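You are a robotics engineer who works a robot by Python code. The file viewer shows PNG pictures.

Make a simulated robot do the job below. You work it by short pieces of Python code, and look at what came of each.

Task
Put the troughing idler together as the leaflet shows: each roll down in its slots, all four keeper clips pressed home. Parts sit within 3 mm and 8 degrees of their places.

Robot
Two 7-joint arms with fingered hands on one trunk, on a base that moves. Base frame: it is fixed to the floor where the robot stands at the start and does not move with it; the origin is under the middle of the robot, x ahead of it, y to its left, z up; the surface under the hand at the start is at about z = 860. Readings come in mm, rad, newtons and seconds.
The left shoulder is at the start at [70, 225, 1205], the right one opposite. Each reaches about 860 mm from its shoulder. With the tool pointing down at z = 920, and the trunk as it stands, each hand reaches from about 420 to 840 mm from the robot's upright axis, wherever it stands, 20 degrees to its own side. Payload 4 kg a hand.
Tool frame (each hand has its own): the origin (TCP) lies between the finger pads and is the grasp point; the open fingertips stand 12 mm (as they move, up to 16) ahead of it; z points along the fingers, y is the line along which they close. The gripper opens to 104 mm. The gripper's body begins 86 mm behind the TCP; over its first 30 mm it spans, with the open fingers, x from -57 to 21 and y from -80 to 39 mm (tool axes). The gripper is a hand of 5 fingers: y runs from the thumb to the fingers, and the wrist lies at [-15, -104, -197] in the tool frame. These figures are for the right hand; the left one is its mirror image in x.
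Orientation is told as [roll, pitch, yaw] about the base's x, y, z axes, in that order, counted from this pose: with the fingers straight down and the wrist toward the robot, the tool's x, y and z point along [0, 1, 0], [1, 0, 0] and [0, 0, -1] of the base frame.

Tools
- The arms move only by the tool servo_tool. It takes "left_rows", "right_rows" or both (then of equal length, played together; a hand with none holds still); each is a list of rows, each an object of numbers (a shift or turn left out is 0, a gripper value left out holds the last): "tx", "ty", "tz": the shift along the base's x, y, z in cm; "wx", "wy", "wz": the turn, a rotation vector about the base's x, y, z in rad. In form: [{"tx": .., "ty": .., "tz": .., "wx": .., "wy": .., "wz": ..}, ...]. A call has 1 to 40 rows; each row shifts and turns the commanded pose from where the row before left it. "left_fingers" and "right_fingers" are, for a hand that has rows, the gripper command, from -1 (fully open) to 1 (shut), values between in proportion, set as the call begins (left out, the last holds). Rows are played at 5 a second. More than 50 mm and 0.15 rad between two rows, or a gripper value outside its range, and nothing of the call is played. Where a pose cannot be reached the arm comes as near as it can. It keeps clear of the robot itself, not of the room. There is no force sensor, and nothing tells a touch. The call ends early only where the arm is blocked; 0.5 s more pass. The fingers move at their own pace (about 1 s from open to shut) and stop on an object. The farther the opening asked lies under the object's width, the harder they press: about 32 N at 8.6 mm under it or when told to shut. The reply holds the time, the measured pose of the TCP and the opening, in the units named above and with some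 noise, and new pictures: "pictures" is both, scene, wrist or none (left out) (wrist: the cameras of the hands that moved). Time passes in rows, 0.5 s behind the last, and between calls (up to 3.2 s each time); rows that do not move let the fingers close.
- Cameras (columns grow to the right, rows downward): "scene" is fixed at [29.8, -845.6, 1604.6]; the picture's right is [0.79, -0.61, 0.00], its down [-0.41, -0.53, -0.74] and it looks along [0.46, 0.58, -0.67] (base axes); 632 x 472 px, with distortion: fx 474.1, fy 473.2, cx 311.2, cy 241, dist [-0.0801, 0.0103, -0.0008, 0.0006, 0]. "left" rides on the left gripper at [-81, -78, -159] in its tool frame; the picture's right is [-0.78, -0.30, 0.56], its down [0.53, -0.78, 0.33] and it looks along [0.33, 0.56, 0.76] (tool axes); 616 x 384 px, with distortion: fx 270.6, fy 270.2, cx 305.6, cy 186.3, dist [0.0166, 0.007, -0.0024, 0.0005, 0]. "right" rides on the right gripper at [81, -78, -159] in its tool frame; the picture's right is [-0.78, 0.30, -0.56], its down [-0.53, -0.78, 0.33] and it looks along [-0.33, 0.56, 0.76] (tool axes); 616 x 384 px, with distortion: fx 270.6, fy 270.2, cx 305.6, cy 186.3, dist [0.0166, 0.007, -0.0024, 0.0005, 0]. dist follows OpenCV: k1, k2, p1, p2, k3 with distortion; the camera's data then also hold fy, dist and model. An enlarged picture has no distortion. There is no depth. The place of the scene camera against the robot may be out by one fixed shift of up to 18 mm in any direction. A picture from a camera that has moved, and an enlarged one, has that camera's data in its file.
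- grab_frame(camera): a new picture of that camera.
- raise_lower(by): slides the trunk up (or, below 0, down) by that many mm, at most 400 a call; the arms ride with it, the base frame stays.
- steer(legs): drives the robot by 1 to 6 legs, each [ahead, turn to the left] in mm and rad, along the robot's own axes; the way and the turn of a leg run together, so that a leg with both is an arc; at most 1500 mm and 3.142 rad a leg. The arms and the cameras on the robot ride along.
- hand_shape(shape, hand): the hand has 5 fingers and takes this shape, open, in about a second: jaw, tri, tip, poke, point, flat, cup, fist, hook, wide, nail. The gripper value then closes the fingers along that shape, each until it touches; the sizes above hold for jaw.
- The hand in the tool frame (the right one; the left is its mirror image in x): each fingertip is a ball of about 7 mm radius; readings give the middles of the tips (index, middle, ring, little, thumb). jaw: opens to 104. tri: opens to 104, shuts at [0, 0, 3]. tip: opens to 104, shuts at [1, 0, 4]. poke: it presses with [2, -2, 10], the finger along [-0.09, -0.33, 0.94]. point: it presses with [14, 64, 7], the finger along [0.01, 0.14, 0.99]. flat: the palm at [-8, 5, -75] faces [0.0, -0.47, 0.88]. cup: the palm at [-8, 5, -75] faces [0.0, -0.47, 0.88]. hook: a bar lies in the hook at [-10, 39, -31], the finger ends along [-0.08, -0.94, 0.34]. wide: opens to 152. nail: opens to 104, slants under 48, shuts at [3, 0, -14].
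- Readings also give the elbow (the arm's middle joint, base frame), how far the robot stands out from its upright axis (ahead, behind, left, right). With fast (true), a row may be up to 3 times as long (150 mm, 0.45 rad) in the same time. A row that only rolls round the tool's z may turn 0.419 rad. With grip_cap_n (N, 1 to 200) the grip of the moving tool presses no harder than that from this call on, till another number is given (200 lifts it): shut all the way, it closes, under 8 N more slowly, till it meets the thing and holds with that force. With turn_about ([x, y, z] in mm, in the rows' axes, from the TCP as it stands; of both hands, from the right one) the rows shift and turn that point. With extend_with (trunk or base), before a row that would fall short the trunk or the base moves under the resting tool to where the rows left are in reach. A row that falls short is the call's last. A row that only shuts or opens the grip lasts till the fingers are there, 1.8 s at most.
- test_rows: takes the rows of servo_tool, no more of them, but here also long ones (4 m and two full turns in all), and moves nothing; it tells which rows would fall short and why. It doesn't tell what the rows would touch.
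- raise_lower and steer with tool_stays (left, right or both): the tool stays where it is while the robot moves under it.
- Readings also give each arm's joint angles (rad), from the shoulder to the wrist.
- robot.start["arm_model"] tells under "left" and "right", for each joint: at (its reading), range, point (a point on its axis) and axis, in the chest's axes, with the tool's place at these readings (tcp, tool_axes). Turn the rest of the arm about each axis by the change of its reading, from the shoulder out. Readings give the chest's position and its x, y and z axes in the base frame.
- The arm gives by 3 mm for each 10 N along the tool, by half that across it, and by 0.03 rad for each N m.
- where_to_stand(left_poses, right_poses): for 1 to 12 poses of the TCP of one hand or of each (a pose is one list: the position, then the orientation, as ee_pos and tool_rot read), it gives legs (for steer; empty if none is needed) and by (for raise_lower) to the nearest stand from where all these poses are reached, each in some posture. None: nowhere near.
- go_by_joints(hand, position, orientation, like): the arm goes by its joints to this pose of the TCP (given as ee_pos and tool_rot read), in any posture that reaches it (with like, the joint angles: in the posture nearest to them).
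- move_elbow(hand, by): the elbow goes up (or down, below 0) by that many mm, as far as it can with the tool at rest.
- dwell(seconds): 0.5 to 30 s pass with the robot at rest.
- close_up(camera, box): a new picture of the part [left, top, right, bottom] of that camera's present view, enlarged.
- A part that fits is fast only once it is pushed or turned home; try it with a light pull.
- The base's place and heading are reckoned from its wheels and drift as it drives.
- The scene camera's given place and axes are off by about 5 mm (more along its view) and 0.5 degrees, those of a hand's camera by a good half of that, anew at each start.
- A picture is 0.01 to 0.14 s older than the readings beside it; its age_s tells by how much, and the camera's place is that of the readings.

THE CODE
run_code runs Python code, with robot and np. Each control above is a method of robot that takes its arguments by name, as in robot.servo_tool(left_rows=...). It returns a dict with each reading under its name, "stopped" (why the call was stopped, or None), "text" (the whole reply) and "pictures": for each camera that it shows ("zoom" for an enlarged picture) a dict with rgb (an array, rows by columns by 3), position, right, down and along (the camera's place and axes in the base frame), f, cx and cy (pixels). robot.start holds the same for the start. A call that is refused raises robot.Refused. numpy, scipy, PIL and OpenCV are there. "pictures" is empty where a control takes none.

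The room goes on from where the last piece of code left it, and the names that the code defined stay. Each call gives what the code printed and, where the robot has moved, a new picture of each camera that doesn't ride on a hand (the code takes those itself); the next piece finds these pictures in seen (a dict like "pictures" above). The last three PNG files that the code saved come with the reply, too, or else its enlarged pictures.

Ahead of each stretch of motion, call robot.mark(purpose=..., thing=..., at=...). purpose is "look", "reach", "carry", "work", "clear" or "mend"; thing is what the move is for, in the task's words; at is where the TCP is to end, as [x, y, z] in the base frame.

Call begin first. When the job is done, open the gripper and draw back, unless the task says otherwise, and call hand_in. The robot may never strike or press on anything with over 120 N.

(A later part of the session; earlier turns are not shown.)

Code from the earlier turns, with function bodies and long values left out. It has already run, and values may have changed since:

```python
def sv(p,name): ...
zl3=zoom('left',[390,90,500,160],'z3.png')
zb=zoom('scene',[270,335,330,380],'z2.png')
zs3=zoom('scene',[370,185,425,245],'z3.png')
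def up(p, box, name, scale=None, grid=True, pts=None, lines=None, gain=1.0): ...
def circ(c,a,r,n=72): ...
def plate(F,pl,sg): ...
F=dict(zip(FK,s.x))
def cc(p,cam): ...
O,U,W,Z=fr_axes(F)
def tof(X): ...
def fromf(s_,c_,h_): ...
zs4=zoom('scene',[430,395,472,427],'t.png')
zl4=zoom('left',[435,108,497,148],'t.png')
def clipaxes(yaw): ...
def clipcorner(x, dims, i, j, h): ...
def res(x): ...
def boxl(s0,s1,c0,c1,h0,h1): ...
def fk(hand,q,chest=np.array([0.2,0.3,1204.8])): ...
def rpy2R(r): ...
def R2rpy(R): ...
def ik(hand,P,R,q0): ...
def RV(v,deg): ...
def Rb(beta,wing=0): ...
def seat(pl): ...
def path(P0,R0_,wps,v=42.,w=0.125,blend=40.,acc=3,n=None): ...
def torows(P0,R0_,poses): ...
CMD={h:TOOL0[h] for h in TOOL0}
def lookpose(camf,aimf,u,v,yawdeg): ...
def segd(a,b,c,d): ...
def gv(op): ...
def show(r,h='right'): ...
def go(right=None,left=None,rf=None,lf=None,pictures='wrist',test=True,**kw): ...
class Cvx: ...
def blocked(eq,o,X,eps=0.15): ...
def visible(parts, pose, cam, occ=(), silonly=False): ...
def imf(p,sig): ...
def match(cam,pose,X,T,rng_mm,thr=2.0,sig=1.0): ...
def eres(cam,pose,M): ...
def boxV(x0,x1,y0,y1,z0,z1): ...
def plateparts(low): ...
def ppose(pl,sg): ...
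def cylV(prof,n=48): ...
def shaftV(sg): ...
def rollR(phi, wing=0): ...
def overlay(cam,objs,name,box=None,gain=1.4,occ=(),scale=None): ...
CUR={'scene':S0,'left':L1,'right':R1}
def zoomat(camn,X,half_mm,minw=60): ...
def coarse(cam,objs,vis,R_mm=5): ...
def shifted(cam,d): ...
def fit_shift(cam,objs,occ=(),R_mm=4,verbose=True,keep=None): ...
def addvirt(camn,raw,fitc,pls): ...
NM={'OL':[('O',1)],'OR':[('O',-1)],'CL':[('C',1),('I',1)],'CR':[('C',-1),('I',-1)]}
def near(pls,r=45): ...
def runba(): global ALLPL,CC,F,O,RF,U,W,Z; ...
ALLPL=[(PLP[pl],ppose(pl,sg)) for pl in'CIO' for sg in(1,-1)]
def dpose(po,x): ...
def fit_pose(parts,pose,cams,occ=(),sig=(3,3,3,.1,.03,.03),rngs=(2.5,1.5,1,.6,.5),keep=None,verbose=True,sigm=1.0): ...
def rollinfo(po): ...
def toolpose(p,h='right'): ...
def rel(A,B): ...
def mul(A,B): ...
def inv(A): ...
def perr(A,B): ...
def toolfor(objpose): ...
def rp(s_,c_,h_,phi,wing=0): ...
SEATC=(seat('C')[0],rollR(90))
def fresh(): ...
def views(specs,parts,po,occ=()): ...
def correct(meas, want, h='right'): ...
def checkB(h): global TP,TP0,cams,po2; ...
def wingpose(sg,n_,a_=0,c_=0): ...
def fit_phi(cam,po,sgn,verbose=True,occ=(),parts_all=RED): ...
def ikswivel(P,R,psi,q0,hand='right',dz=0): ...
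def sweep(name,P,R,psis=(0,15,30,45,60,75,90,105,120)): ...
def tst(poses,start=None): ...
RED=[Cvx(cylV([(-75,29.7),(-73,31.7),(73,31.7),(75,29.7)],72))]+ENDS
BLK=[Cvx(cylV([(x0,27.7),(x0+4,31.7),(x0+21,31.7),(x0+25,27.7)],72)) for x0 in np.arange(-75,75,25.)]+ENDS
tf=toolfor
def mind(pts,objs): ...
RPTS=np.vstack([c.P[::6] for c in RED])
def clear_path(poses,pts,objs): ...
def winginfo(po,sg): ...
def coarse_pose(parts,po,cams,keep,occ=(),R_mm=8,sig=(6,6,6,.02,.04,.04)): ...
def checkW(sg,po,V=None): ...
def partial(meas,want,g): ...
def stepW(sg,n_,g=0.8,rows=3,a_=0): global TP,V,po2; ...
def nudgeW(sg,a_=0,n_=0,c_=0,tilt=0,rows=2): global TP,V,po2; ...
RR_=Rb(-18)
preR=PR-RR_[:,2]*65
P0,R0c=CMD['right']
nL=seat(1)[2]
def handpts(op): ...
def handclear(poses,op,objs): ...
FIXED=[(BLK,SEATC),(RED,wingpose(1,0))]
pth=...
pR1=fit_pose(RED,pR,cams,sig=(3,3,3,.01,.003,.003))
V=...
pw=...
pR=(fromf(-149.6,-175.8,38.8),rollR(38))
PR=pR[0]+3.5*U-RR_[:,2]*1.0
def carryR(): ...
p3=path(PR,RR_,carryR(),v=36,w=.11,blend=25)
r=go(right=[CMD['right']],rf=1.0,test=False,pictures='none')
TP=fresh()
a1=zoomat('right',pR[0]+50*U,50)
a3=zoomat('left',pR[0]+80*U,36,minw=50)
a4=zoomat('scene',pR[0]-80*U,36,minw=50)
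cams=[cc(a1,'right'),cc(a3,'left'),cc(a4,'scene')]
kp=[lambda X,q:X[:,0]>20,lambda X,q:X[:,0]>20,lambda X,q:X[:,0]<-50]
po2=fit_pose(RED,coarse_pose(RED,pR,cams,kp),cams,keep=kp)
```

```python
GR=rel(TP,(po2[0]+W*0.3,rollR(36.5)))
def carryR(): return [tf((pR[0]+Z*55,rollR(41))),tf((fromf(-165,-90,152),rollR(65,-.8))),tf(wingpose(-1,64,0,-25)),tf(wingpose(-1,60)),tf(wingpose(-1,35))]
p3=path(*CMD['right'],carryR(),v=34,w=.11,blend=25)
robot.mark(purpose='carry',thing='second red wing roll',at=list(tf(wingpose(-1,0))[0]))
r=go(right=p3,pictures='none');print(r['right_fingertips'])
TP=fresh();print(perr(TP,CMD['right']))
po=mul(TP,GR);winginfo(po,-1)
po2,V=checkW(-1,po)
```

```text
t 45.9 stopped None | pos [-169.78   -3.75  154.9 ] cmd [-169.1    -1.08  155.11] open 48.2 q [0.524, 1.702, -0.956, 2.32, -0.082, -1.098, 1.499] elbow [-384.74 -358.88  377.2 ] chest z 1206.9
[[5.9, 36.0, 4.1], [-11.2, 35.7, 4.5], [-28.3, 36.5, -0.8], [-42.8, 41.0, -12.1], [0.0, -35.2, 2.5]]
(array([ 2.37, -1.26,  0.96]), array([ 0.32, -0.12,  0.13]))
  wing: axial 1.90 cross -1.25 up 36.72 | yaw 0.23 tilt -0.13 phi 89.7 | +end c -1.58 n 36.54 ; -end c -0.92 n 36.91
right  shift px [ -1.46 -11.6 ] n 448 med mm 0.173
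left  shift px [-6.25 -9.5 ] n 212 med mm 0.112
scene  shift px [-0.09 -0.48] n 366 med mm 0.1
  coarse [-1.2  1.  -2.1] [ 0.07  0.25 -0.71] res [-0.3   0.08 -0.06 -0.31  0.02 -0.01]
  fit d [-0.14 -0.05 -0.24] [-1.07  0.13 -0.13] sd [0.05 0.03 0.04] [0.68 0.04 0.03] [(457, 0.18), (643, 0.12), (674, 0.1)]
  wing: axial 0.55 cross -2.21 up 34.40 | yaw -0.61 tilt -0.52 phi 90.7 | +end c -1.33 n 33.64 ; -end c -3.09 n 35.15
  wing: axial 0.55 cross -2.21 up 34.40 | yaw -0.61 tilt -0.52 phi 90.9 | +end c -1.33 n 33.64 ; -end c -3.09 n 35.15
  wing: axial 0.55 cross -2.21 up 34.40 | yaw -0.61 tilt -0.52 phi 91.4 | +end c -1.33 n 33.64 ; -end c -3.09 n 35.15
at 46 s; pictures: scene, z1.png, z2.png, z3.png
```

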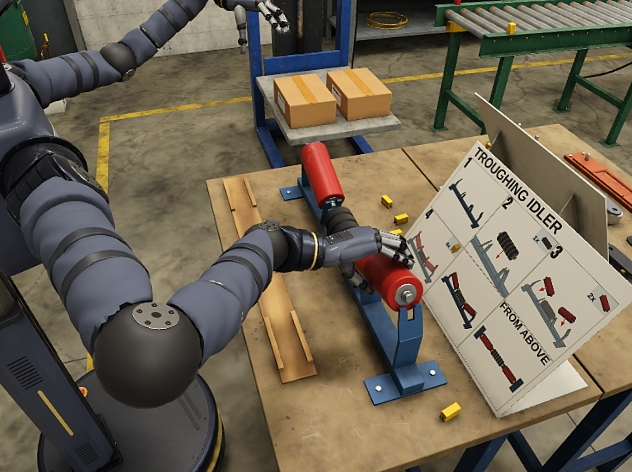

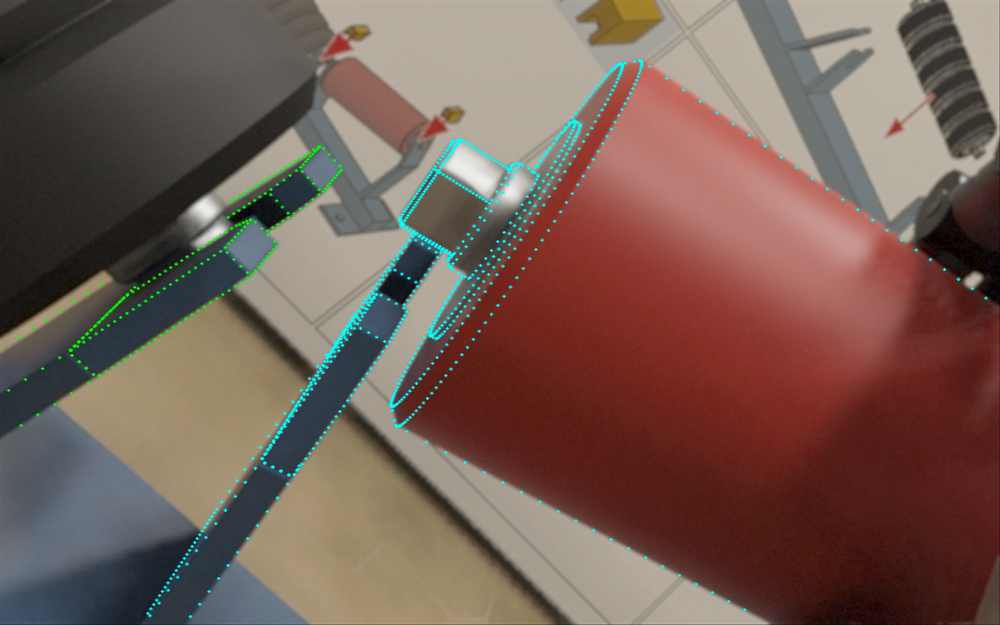

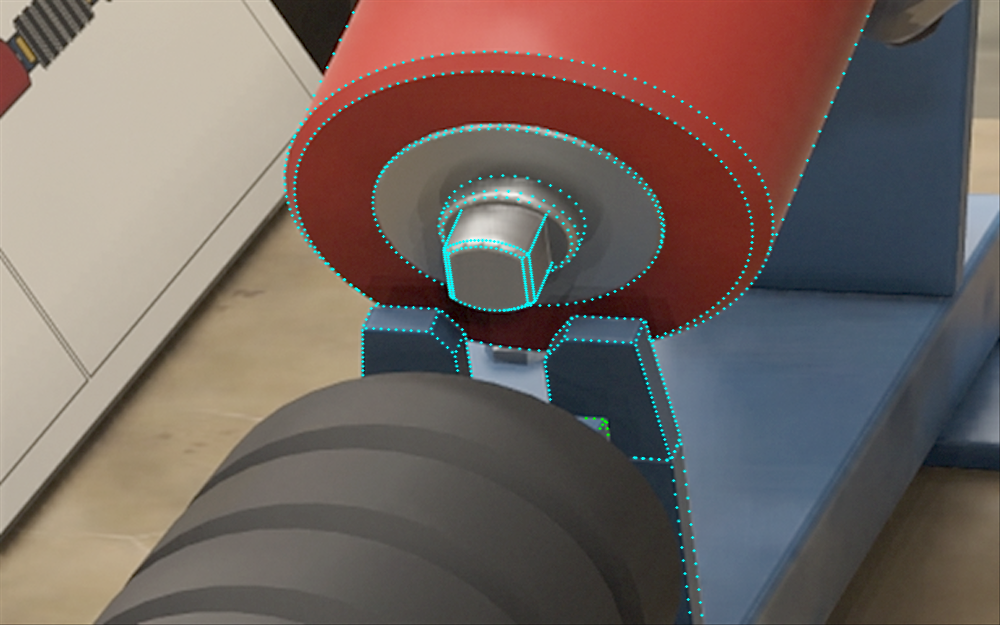

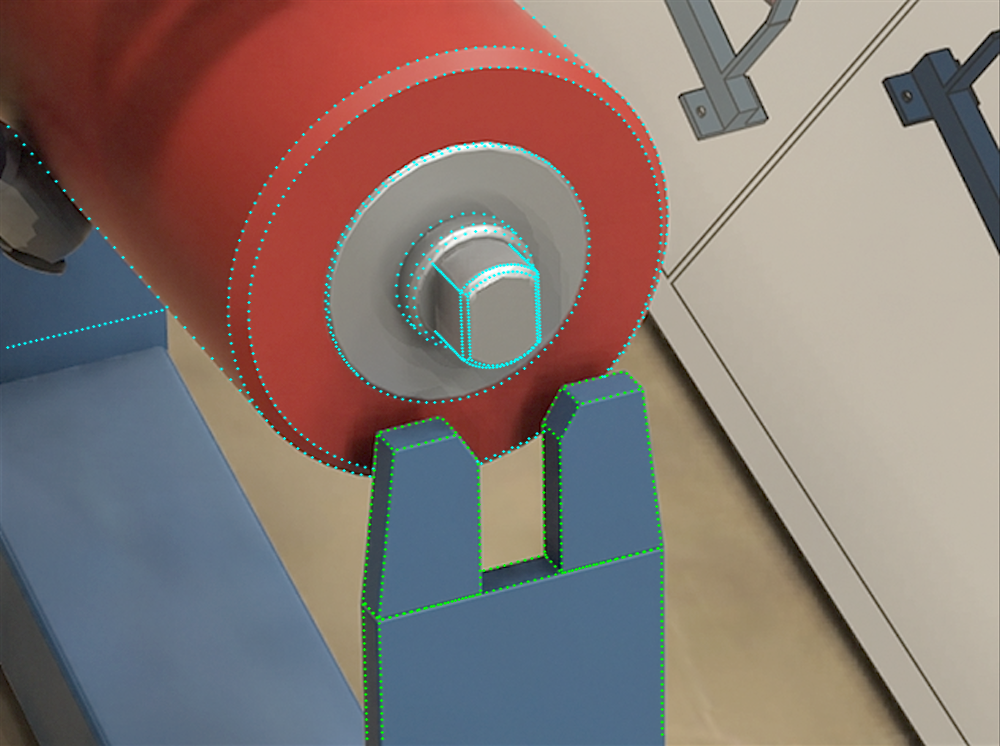

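```python
stepW(-1,23,g=0.8)
```

```text
t 47.0 stopped None | pos [-172.71    0.67  144.9 ] cmd [-173.52    1.13  144.61] open 48.2 q [0.513, 1.698, -0.976, 2.29, -0.106, -1.068, 1.534] elbow [-384.82 -358.53  375.1 ] chest z 1206.9
(array([ 0.84, -0.69,  0.09]), array([-0.06,  0.25, -0.14])) [[5.9, 36.0, 4.1], [-11.2, 35.7, 4.5], [-28.3, 36.5, -0.8], [-42.8, 41.0, -12.1], [0.0, -35.2, 2.5]]
  wing: axial -1.10 cross 0.55 up 21.59 | yaw -0.50 tilt 0.26 phi 90.4 | +end c 1.28 n 21.96 ; -end c -0.18 n 21.23
right  shift px [-1.98 -5.16] n 458 med mm 0.111
left  shift px [-6.76 -9.33] n 203 med mm 0.126
scene  shift px [-0.33 -0.74] n 387 med mm 0.123
  coarse [ 0.51 -0.46  1.41] [0.04 0.02 0.19] res [-0.13  0.06 -0.04 -0.14 -0.    0.  ]
  fit d [ 0.09 -0.02  0.02] [ 0.18  0.09 -0.11] sd [0.05 0.03 0.04] [0.63 0.03 0.02] [(449, 0.12), (604, 0.1), (631, 0.09)]
  wing: axial -0.51 cross 1.03 up 23.03 | yaw -0.42 tilt 0.15 phi 90.2 | +end c 1.63 n 23.25 ; -end c 0.43 n 22.81
  wing: axial -0.51 cross 1.03 up 23.03 | yaw -0.42 tilt 0.15 phi 90.4 | +end c 1.63 n 23.25 ; -end c 0.43 n 22.81
  wing: axial -0.51 cross 1.03 up 23.03 | yaw -0.42 tilt 0.15 phi 90.3 | +end c 1.63 n 23.25 ; -end c 0.43 n 22.81
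at 47 s; pictures: scene, z1.png, z2.png, z3.png
```

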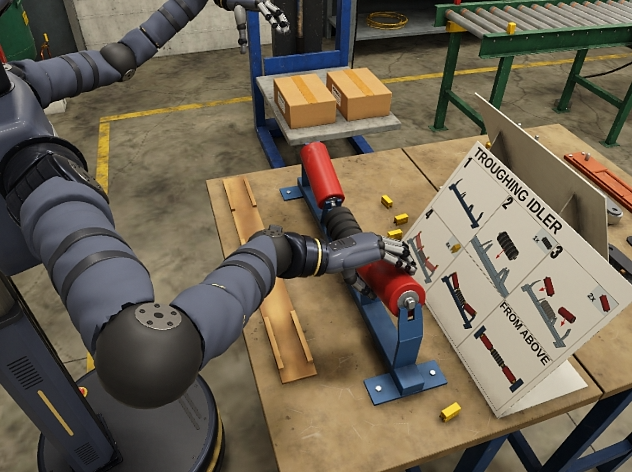

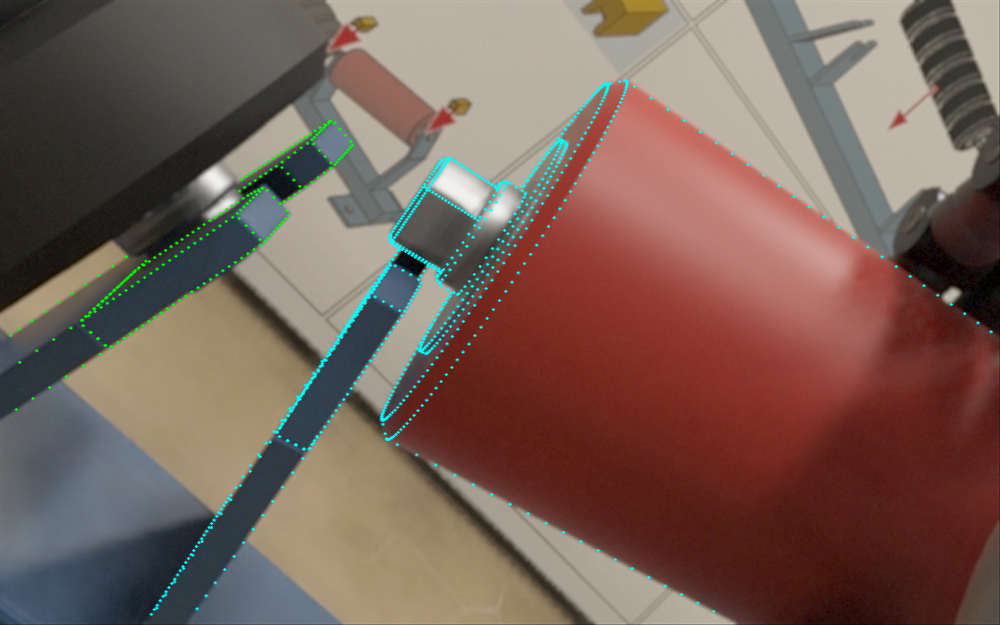

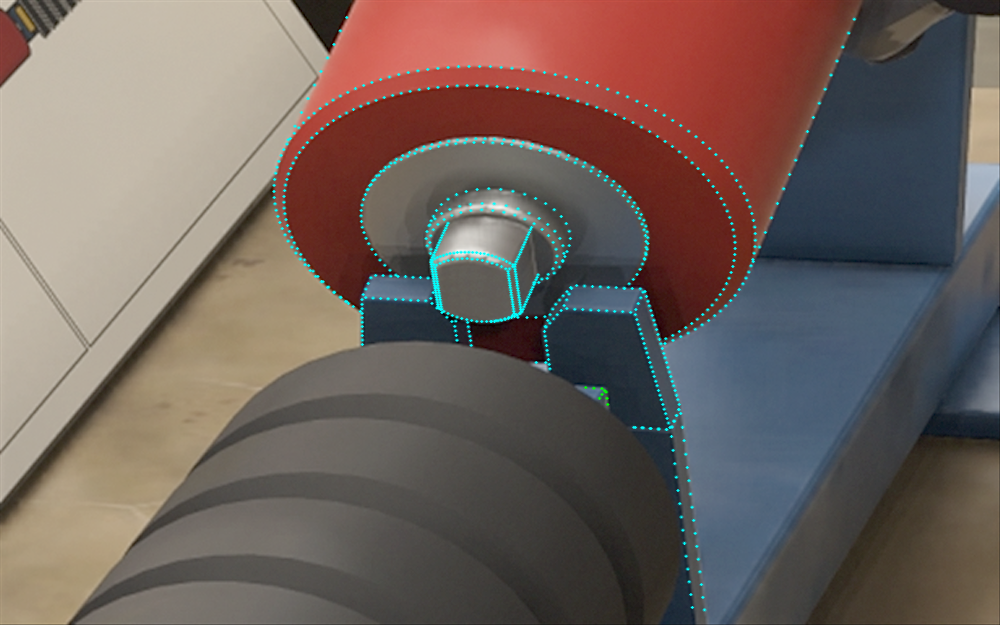

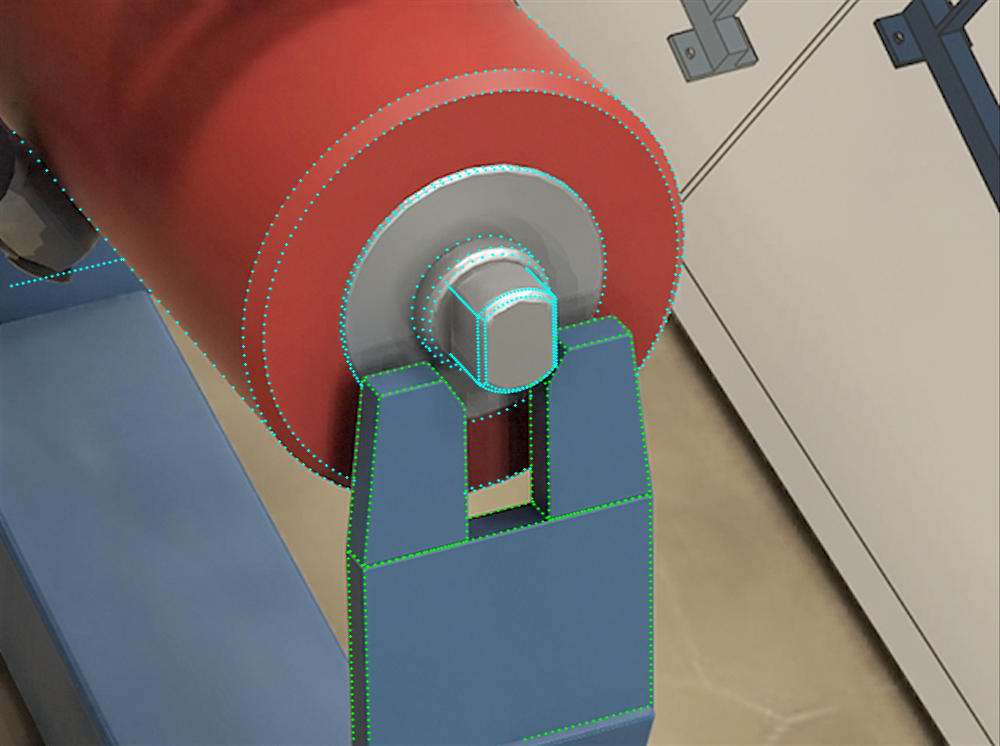

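```python
def stepW2(sg,n0,n_,g=0.8,a_=0,c_=0,rows=3):
    global TP,po2,V
    w0=partial(po2,wingpose(sg,n0,a_,c_),g);w1=partial(po2,wingpose(sg,n_,a_,c_),g)
    t0=correct(po2,w0);t1=correct(po2,w1)
    r=go(right=[t0]+path(*t0,[t1],n=rows),pictures='none')
    TP0=TP;TP=fresh();print(perr(TP,CMD['right']),r['right_fingertips'])
    po=mul(TP,rel(TP0,po2));winginfo(po,sg)
    po2,V=checkW(sg,po)
stepW2(-1,22,14,a_=-0.05,c_=0.2)
```

```text
t 48.0 stopped None | pos [-176.35   -1.05  137.5 ] cmd [-176.17    0.28  135.95] open 48.2 q [0.499, 1.698, -0.993, 2.281, -0.136, -1.058, 1.552] elbow [-384.82 -358.53  375.1 ] chest z 1206.8
(array([ 0.91, -0.81, -0.38]), array([ 0.05,  0.01, -0.01])) [[5.9, 36.0, 4.1], [-11.0, 36.6, 3.7], [-28.5, 36.6, -0.1], [-42.8, 41.0, -12.1], [0.0, -35.2, 2.5]]
  wing: axial 0.17 cross 0.09 up 13.61 | yaw 0.07 tilt -0.22 phi 90.0 | +end c -0.02 n 13.28 ; -end c 0.19 n 13.93
right  shift px [-1.67 -3.42] n 465 med mm 0.11
left  shift px [-6.03 -9.44] n 197 med mm 0.132
scene  shift px [-0.3  -0.67] n 398 med mm 0.131
  coarse [0.31 0.2  0.41] [ 0.02 -0.02 -0.07] res [-0.07  0.03 -0.02 -0.08  0.   -0.  ]
  fit d [-0.03  0.05  0.13] [ 0.04  0.07 -0.04] sd [0.05 0.03 0.04] [0.61 0.03 0.02] [(413, 0.12), (540, 0.09), (584, 0.08)]
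  wing: axial 0.46 cross -0.16 up 14.15 | yaw -0.03 tilt -0.27 phi 89.9 | +end c -0.11 n 13.75 ; -end c -0.20 n 14.54
  wing: axial 0.46 cross -0.16 up 14.15 | yaw -0.03 tilt -0.27 phi 91.1 | +end c -0.11 n 13.75 ; -end c -0.20 n 14.54
  wing: axial 0.46 cross -0.16 up 14.15 | yaw -0.03 tilt -0.27 phi 90.5 | +end c -0.11 n 13.75 ; -end c -0.20 n 14.54
at 48 s; pictures: scene, z1.png, z2.png, z3.png
```

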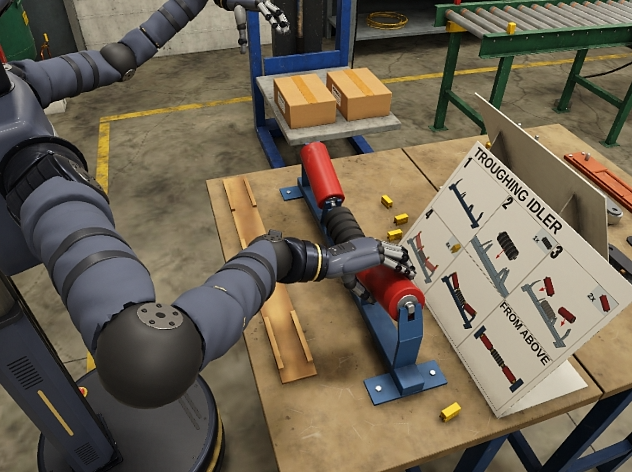

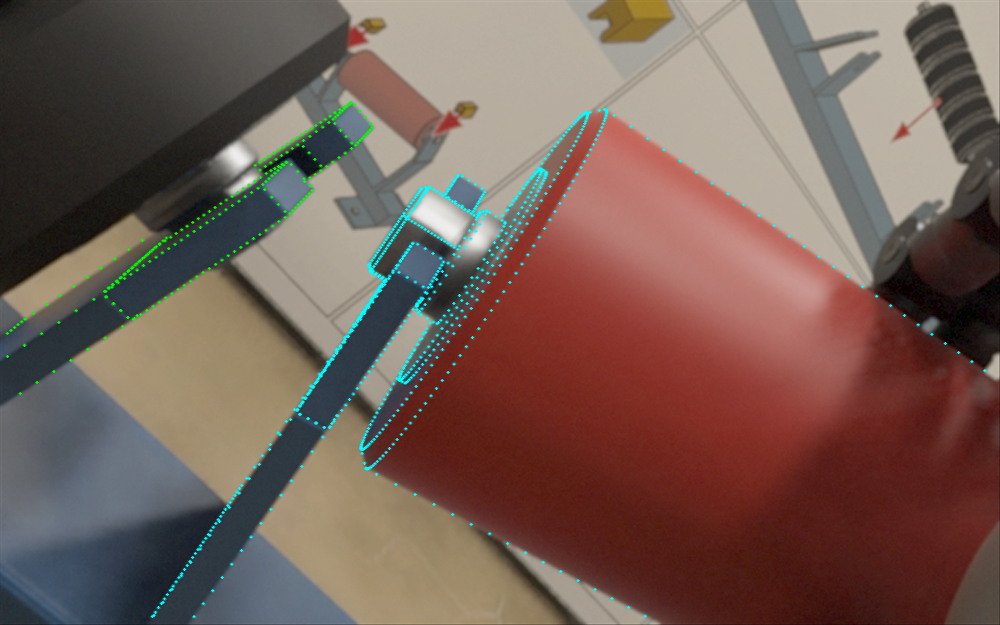

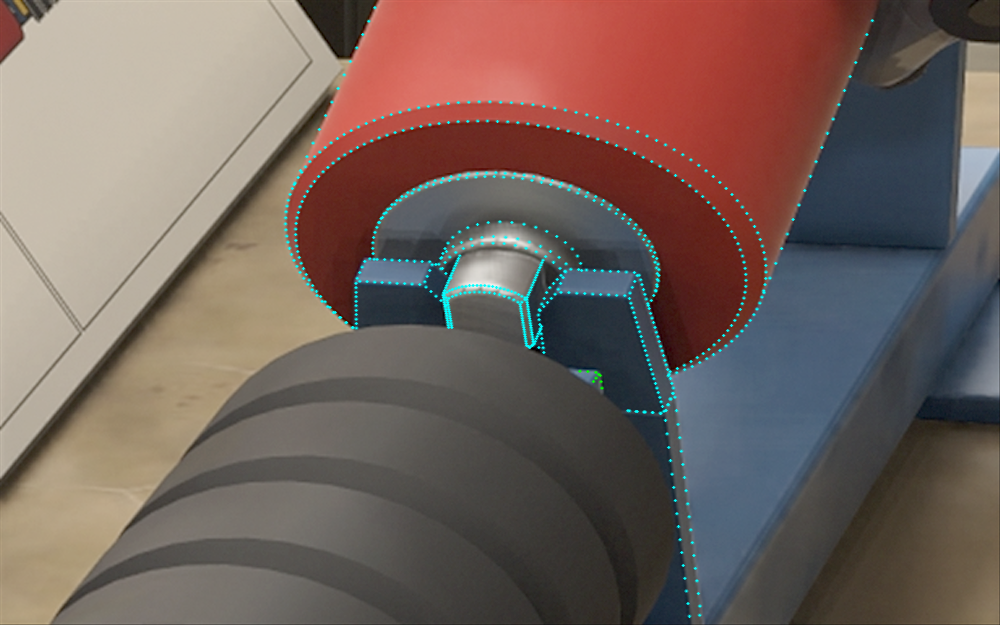

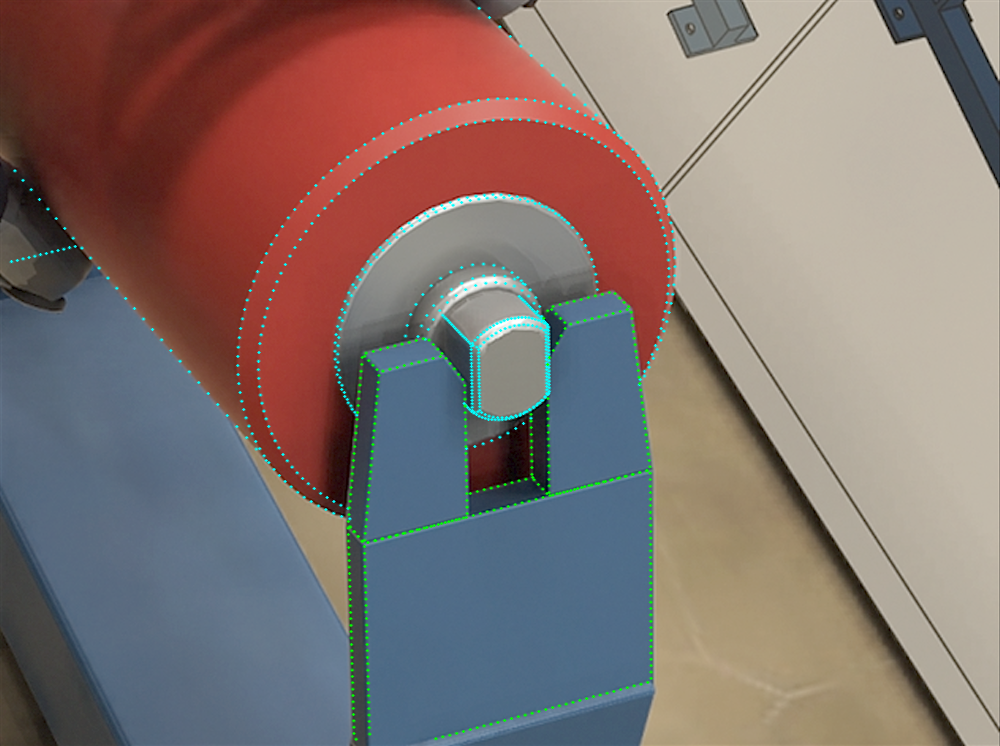

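```python
nudgeW(-1,a_=-0.4,n_=-15.7,rows=4)
```

```text
t 49.0 stopped None | pos [-181.5     0.04  124.4 ] cmd [-181.91    0.28  121.34] open 48.2 q [0.48, 1.688, -1.021, 2.255, -0.194, -1.047, 1.593] elbow [-388.57 -356.58  371.4 ] chest z 1206.9
(array([ 2.  , -0.82,  0.54]), array([-0.16, -0.05,  0.13])) [[5.9, 36.0, 4.1], [-11.0, 36.6, 3.7], [-28.5, 36.6, -0.1], [-42.8, 41.0, -12.1], [0.0, -35.2, 2.5]]
  wing: axial 0.77 cross -0.15 up -0.31 | yaw 0.03 tilt -0.33 phi 90.2 | +end c -0.19 n -0.80 ; -end c -0.10 n 0.17
right  shift px [-4.23 -3.15] n 473 med mm 0.1
left  shift px [-6.19 -9.61] n 216 med mm 0.135
scene  shift px [-0.02 -0.09] n 400 med mm 0.145
  coarse [-0.43 -0.39  0.24] [ 0.   -0.05 -0.1 ] res [-0.07  0.02 -0.01 -0.07  0.   -0.  ]
  fit d [-0.05 -0.02 -0.04] [ 1.13 -0.13  0.08] sd [0.05 0.03 0.04] [1.05 0.04 0.03] [(389, 0.15), (332, 0.08), (514, 0.08)]
  wing: axial 0.29 cross 0.27 up -0.10 | yaw 0.00 tilt -0.16 phi 89.0 | +end c 0.26 n -0.33 ; -end c 0.27 n 0.13
numpy/_core/fromnumeric.py:3860: RuntimeWarning: Mean of empty slice.
  return _methods._mean(a, axis=axis, dtype=dtype,
numpy/_core/_methods.py:144: RuntimeWarning: invalid value encountered in scalar divide
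  ret = ret.dtype.type(ret / rcount)
  wing: axial 0.29 cross 0.27 up -0.10 | yaw 0.00 tilt -0.16 phi 118.3 | +end c 0.26 n -0.33 ; -end c 0.27 n 0.13
  wing: axial 0.29 cross 0.27 up -0.10 | yaw 0.00 tilt -0.16 phi 90.1 | +end c 0.26 n -0.33 ; -end c 0.27 n 0.13
at 49 s; pictures: scene, z1.png, z2.png, z3.png
```

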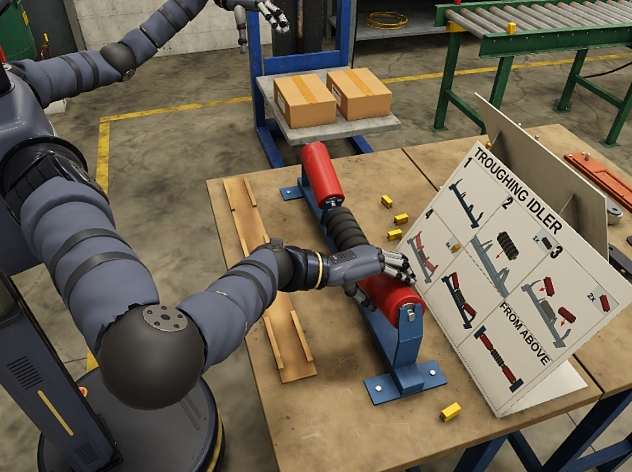

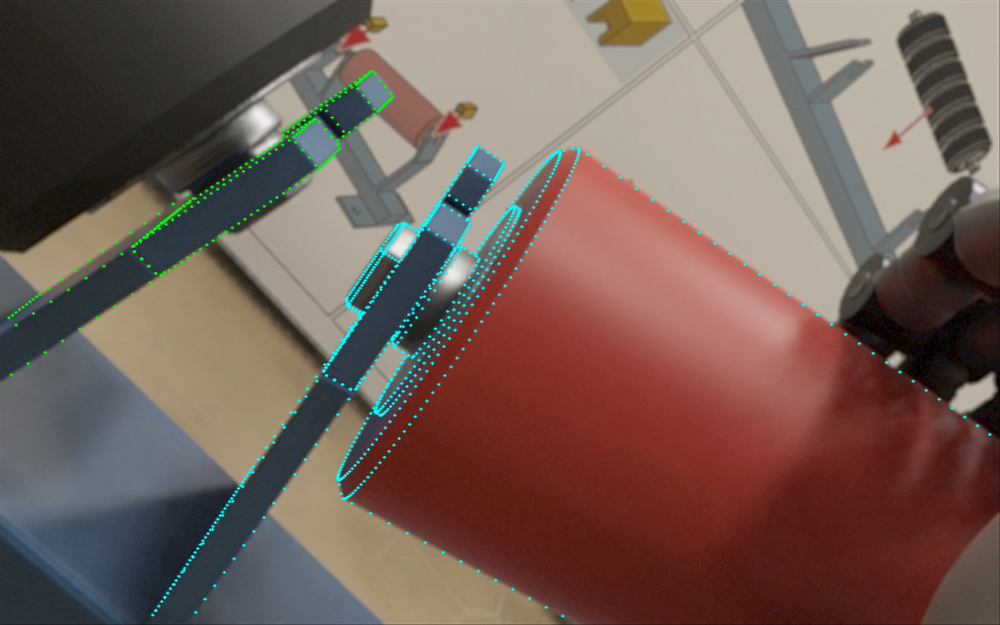

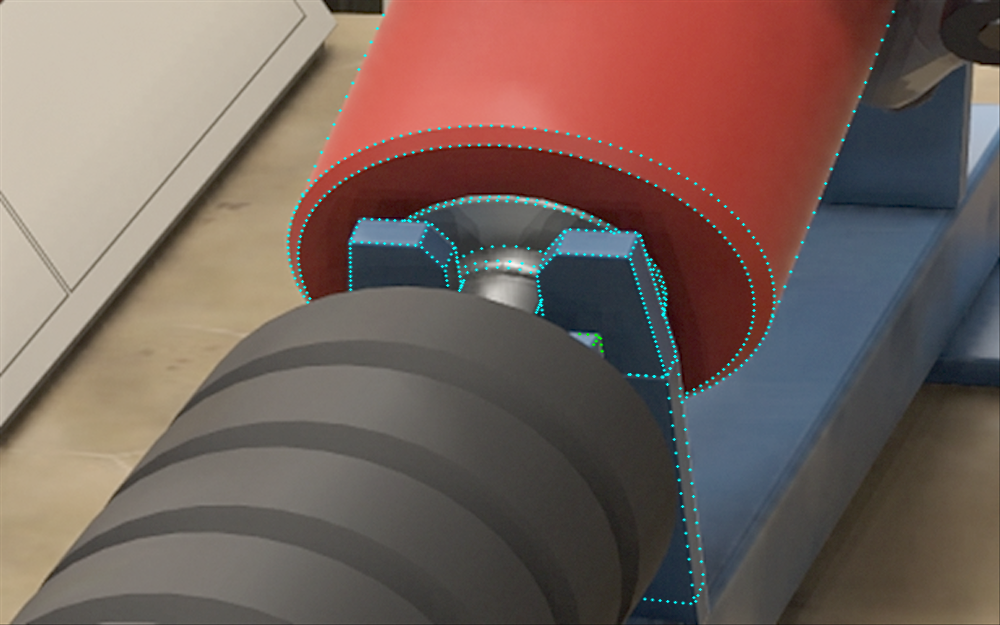

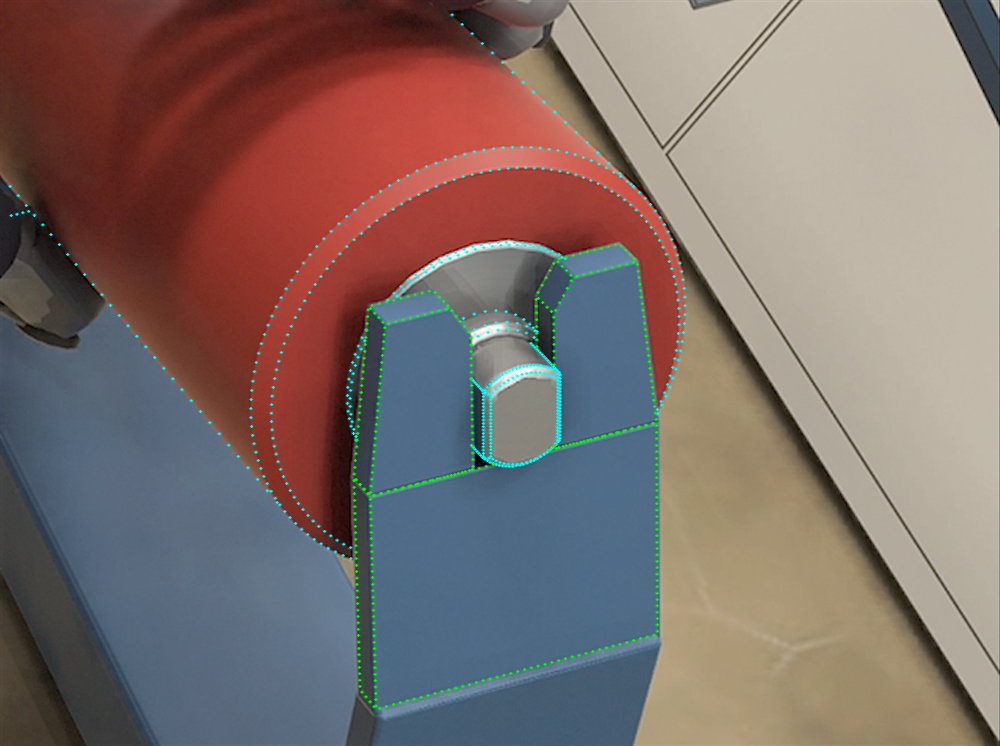

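```python
FIXED=[(BLK,SEATC),(RED,wingpose(1,0)),(RED,wingpose(-1,0))]
def clipparts(Lh=15.9,Wh=6.45,Hs=9.1,Ht=19.9):
    P=[Cvx(boxV(-Lh,Lh,-Wh,Wh,Hs,Ht),step=.6)]
    for sg in(-1,1): P.append(Cvx([[x,sg*y,z] for x in(-Lh,Lh) for y,z in[(Wh,Hs),(Wh,0),(4.2,0),(3,2.1),(3,Hs)]],step=.6,sharp=40))
    return P
CLP=clipparts()
def clipR(yawdeg): return RV(Z,yawdeg)@np.array([W,U,Z]).T
def clipinfo(po):
    R=po[1];print('  clip',tof(po[0]),'yaw %.1f lean(left) %.1f pitch %.1f'%(np.degrees(np.arctan2(R[:,0]@U,R[:,0]@W)),np.degrees(np.arcsin(-R[2,1])),np.degrees(np.arcsin(R[2,0]))))
CP={'d':(fromf(-372.9,43.8,0),clipR(12.4)),'b':(fromf(107.2,178,0),clipR(7.9)),'c':(fromf(59.9,139.3,0),clipR(2.2)),'a':(fromf(181,173.6,0),clipR(100))}
CV={'d':[cc(zs4,'scene')],'a':[cc(zs3,'scene'),cc(zl3,'left')],'b':[cc(zs3,'scene'),cc(zl4,'left')],'c':[cc(zs3,'scene'),cc(zl4,'left')]}
ims=[]
for k in 'abcd':
    cams=CV[k];p1=coarse_pose(CLP,CP[k],cams,[None]*len(cams),R_mm=5,sig=(4,4,.3 if k=='d' else 1,.002,.002,.02))
    CP[k]=fit_pose(CLP,p1,cams,sig=(3,3,.01 if k=='d' else .5,.001,.001,.1),rngs=(1.5,1,.6,.5));print(k,end='');clipinfo(CP[k])
overlay(CV['a'][0],[(CLP,CP[k]) for k in'abc'],'z1.png');overlay(CV['d'][0],[(CLP,CP['d'])],'z2.png')
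PINCH=np.array([1.,0,4.])
def clipgrasp(po,lean,hg=15.3):
    R=po[1]@RV([1,0,0],-lean)@np.array([[0,1,0],[1,0,0],[0,0,-1.]]).T
    return po[0]+po[1][:,2]*hg-R@PINCH,R
Gd=clipgrasp(CP['d'],-10);pred=(Gd[0]+Z*75,Gd[1])
P0,R0c=CMD['right']
pth=path(P0,R0c,[(P0-R0c[:,2]*62,R0c),(fromf(-270,-95,185),Rb(18,-.4)),(fromf(-385,-30,165),Gd[1]),pred],blend=30,v=42)
print(len(pth),tst(pth+[Gd]));print(handclear(pth,82,FIXED+ALLPL))
print(np.round([mind(np.array([P+R@[81,-78,-159]]),FIXED+ALLPL) for P,R in pth+[Gd]]))
```

```text
coarse [-0.04 -0.22 -0.1 ] [-0. -0.  0.] res [-0.13  0.04 -0.01 -0.14]
  fit d [ 0.09 -0.2   0.21] [-0.57  0.   -0.48] sd [0.07 0.11 0.12] [0.38 0.09 0.24] [(490, 0.16), (471, 0.18)]
a  clip [181.13 174.     0.11] yaw 99.5 lean(left) 0.6 pitch 0.0
  coarse [ 0.19 -0.36  0.29] [-0.    0.    0.11] res [-0.21  0.25 -0.14 -0.25]
  fit d [-0.09  0.06  0.19] [-0.    0.02 -0.12] sd [0.08 0.04 0.07] [0.09 0.11 0.17] [(478, 0.14), (468, 0.12)]
b  clip [106.92 178.14   0.48] yaw 7.9 lean(left) 0.0 pitch -0.0
  coarse [ 0.23 -0.3   0.29] [-0.    0.    0.11] res [-0.21  0.23 -0.12 -0.24]
  fit d [-0.08 -0.06  0.29] [-0.03  0.03 -0.04] sd [0.07 0.05 0.07] [0.19 0.23 0.16] [(476, 0.13), (399, 0.09)]
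c  clip [ 59.54 139.46   0.58] yaw 2.3 lean(left) 0.0 pitch -0.0
  coarse [ 0.11 -0.9  -0.  ] [0. 0. 0.] res [-0.01 -0.01]
  fit d [-0.14  0.08 -0.  ] [0.6  0.03 0.04] sd [0.1  0.06 0.02] [0.23 0.2  0.18] [(480, 0.06)]
d  clip [-373.7    43.95   -0.  ] yaw 12.4 lean(left) -0.6 pitch -0.0
14 every row is in reach
[ 9. 20. 28. 21. 20. 14. 31. 49. 70. 82. 77. 67. 61. 61.]
[143. 158. 175. 185. 193. 189. 173. 163. 137. 135. 131. 121. 115. 112.  86.]
at 49 s; pictures: scene, z1.png, z2.png
```

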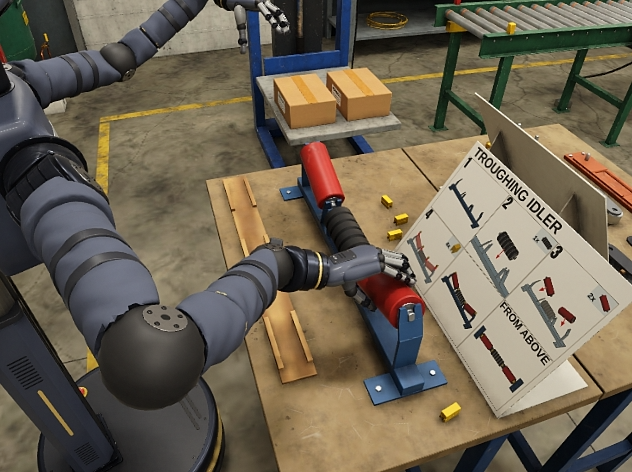

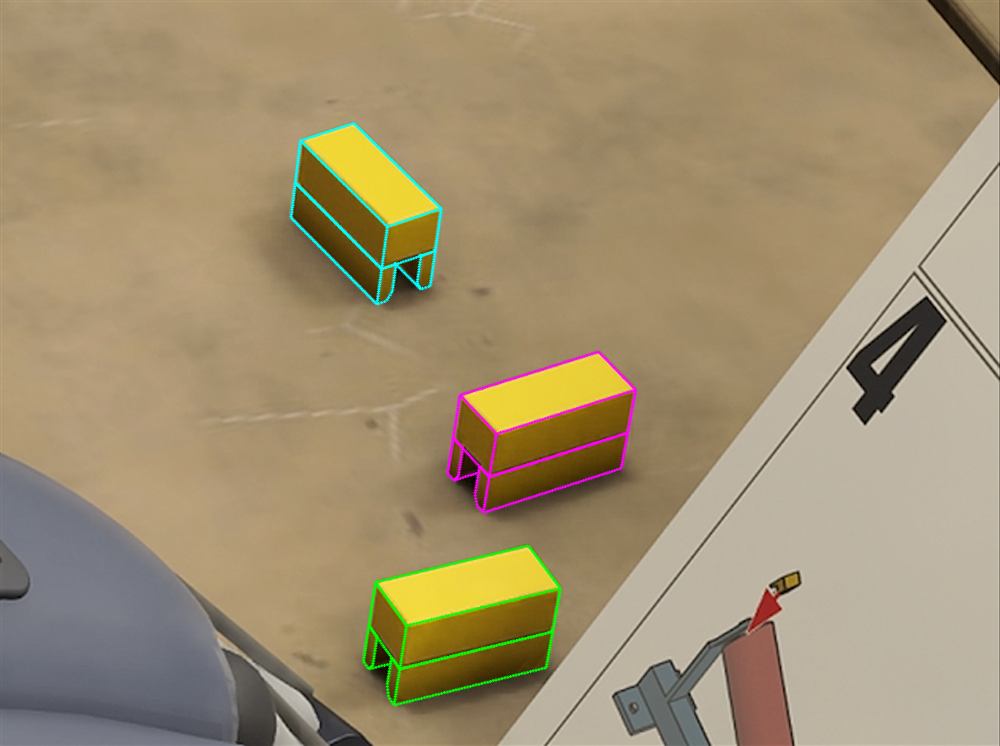

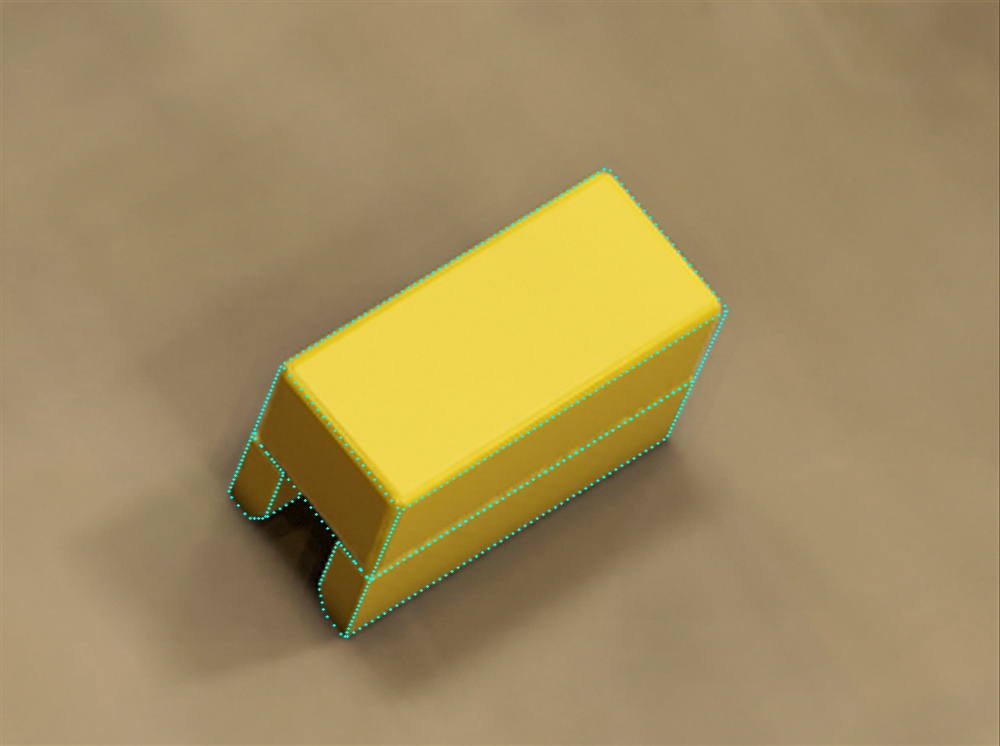

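```python
pth=path(P0,R0c,[(P0-R0c[:,2]*66,R0c),(fromf(-270,-100,200),Rb(16,-.3)),(fromf(-385,-25,170),Gd[1]),pred],blend=30,v=42)
print(tst(pth+[Gd]),handclear(pth,82,FIXED+ALLPL))
robot.mark(purpose='clear',thing='second red wing roll',at=list(P0-R0c[:,2]*62))
r=go(right=[CMD['right']],rf=gv(82),test=False,pictures='none')
robot.mark(purpose='reach',thing='first keeper clip',at=list(Gd[0]))
r=go(right=pth,pictures='none')
r=robot.hand_shape(shape='tip',hand='right');print(r['right_fingertips'],r['right_opening'])
TP=fresh();print(perr(TP,CMD['right']));sv(CUR['right'],'z1.png')
zh=zoomat('scene',TP[0]+Z*20,110);up(zh,[0,0,632,472],'z2.png',gain=1.7,grid=False)
a1=zoomat('right',CP['d'][0]+Z*10,30,minw=50);overlay(cc(a1,'right'),[(CLP,CP['d'])],'z3.png')
```

```text
every row is in reach [ 9. 20. 33. 30. 28. 22. 29. 48. 70. 83. 78. 68. 61. 61.]
t 51.0 stopped None | pos [-181.49   -0.5   121.8 ] cmd [-181.91    0.28  121.34] open 82.0 q [0.478, 1.684, -1.023, 2.25, -0.195, -1.045, 1.593] elbow [-389.16 -353.9   374.5 ] chest z 1205.4
t 54.3 stopped None | pos [-375.94   43.93   94.6 ] cmd [-375.54   44.36   94.05] open 82.0 q [-0.604, 2.039, -0.482, 1.105, 0.365, 0.691, 1.923] elbow [-324.8  -278.37  452.4 ] chest z 1206.2
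[[0.4, 55.4, 3.0], [-8.5, -4.3, -46.3], [-24.7, -7.0, -51.0], [-37.0, -9.2, -56.8], [-0.6, -59.0, 2.6]] 95.4
(array([ 0.92, -1.48, -0.64]), array([ 0.08, -0.18, -0.11]))
at 56 s; pictures: scene, z1.png, z2.png, z3.png
```

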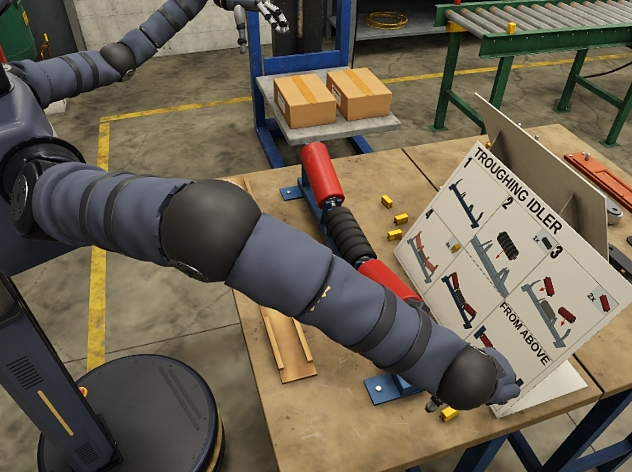

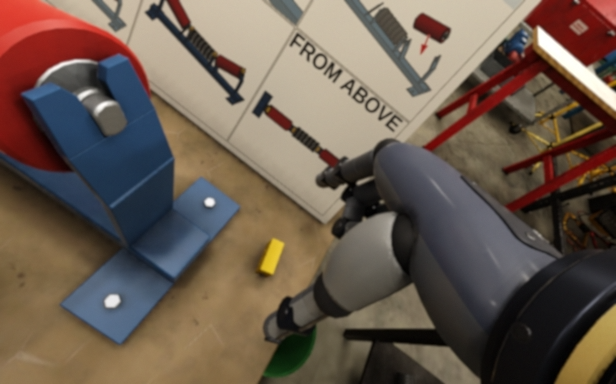

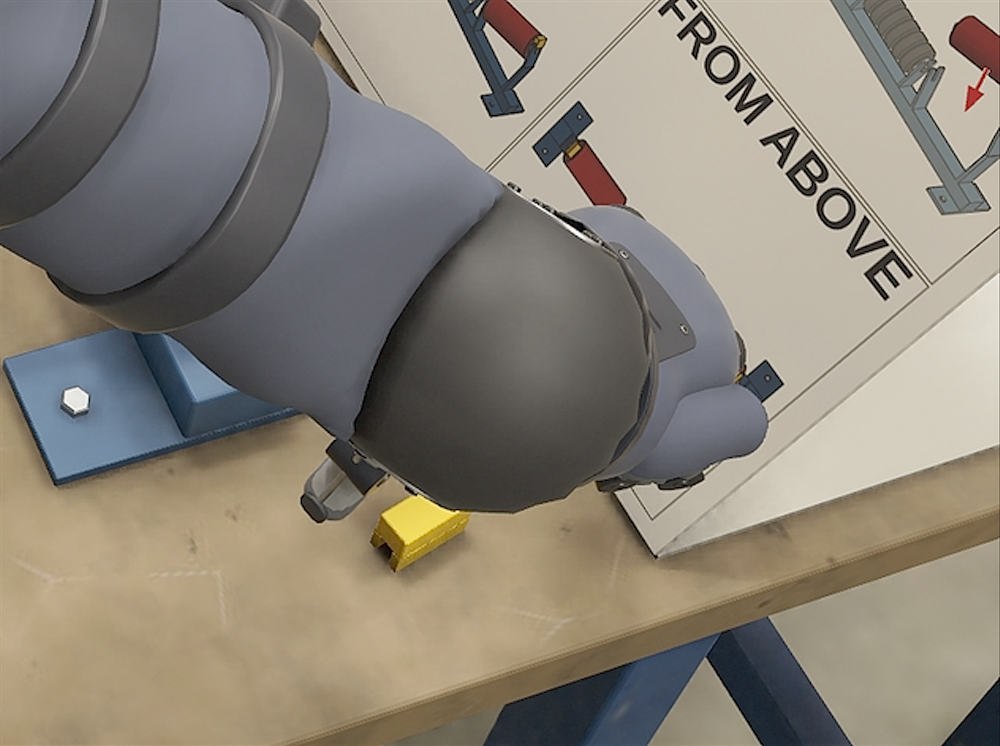

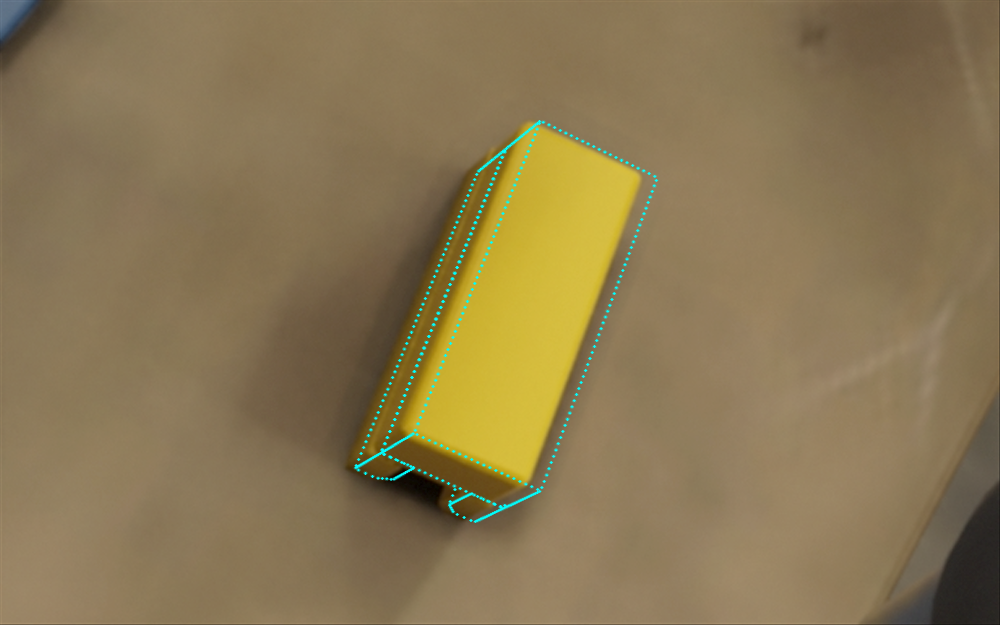

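```python
def ballcirc(cam,X,r=7.):
    d=np.array(X)-cam['position'];d/=np.linalg.norm(d);return circ(X,d,r)
tips=np.array(r['right_fingertips'])[[0,4]]@TP[1].T+TP[0]
for i,X in enumerate(tips):
    z=cc(zoomat('right',X,22,minw=50),'right');up(z,[0,0,616,384],f'z{i+1}.png',gain=2.0,grid=False,lines=[ballcirc(z,X)],pts=[X])
z=cc(zoomat('scene',tips[1],25,minw=50),'scene');up(z,[0,0,632,472],'z3.png',gain=2.0,grid=False,lines=[ballcirc(z,tips[1])],pts=[tips[1]])
cams=[cc(a1,'right')]
pd=fit_pose(CLP,coarse_pose(CLP,CP['d'],cams,[None],R_mm=4,sig=(4,4,.05,.002,.002,.02)),cams,sig=(3,3,.002,.0001,.0001,.1),rngs=(1.5,1,.6,.5));clipinfo(pd)
cams=[cc(a1,'right'),CV['d'][0]]
pd2=fit_pose(CLP,pd,cams,sig=(3,3,3,.0001,.0001,.1),rngs=(1.5,1,.6,.5));clipinfo(pd2)
```

```text
coarse [-0.58  1.3  -0.  ] [-0. -0. -0.] res [ 0.02 -0.  ]
  fit d [ 0.13  0.04 -0.  ] [-0.    0.    0.31] sd [0.07 0.04 0.  ] [0.01 0.01 0.25] [(468, 0.11)]
  clip [-372.49   43.22    0.01] yaw 12.8 lean(left) -0.6 pitch -0.0
  fit d [ 1.36 -0.62 -2.66] [-0.   0.  -0.2] sd [0.08 0.03 0.11] [0.01 0.01 0.15] [(456, 0.19), (468, 0.07)]
  clip [-372.78   44.68   -2.65] yaw 12.6 lean(left) -0.6 pitch -0.0
at 59 s; pictures: z1.png, z2.png, z3.png
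```

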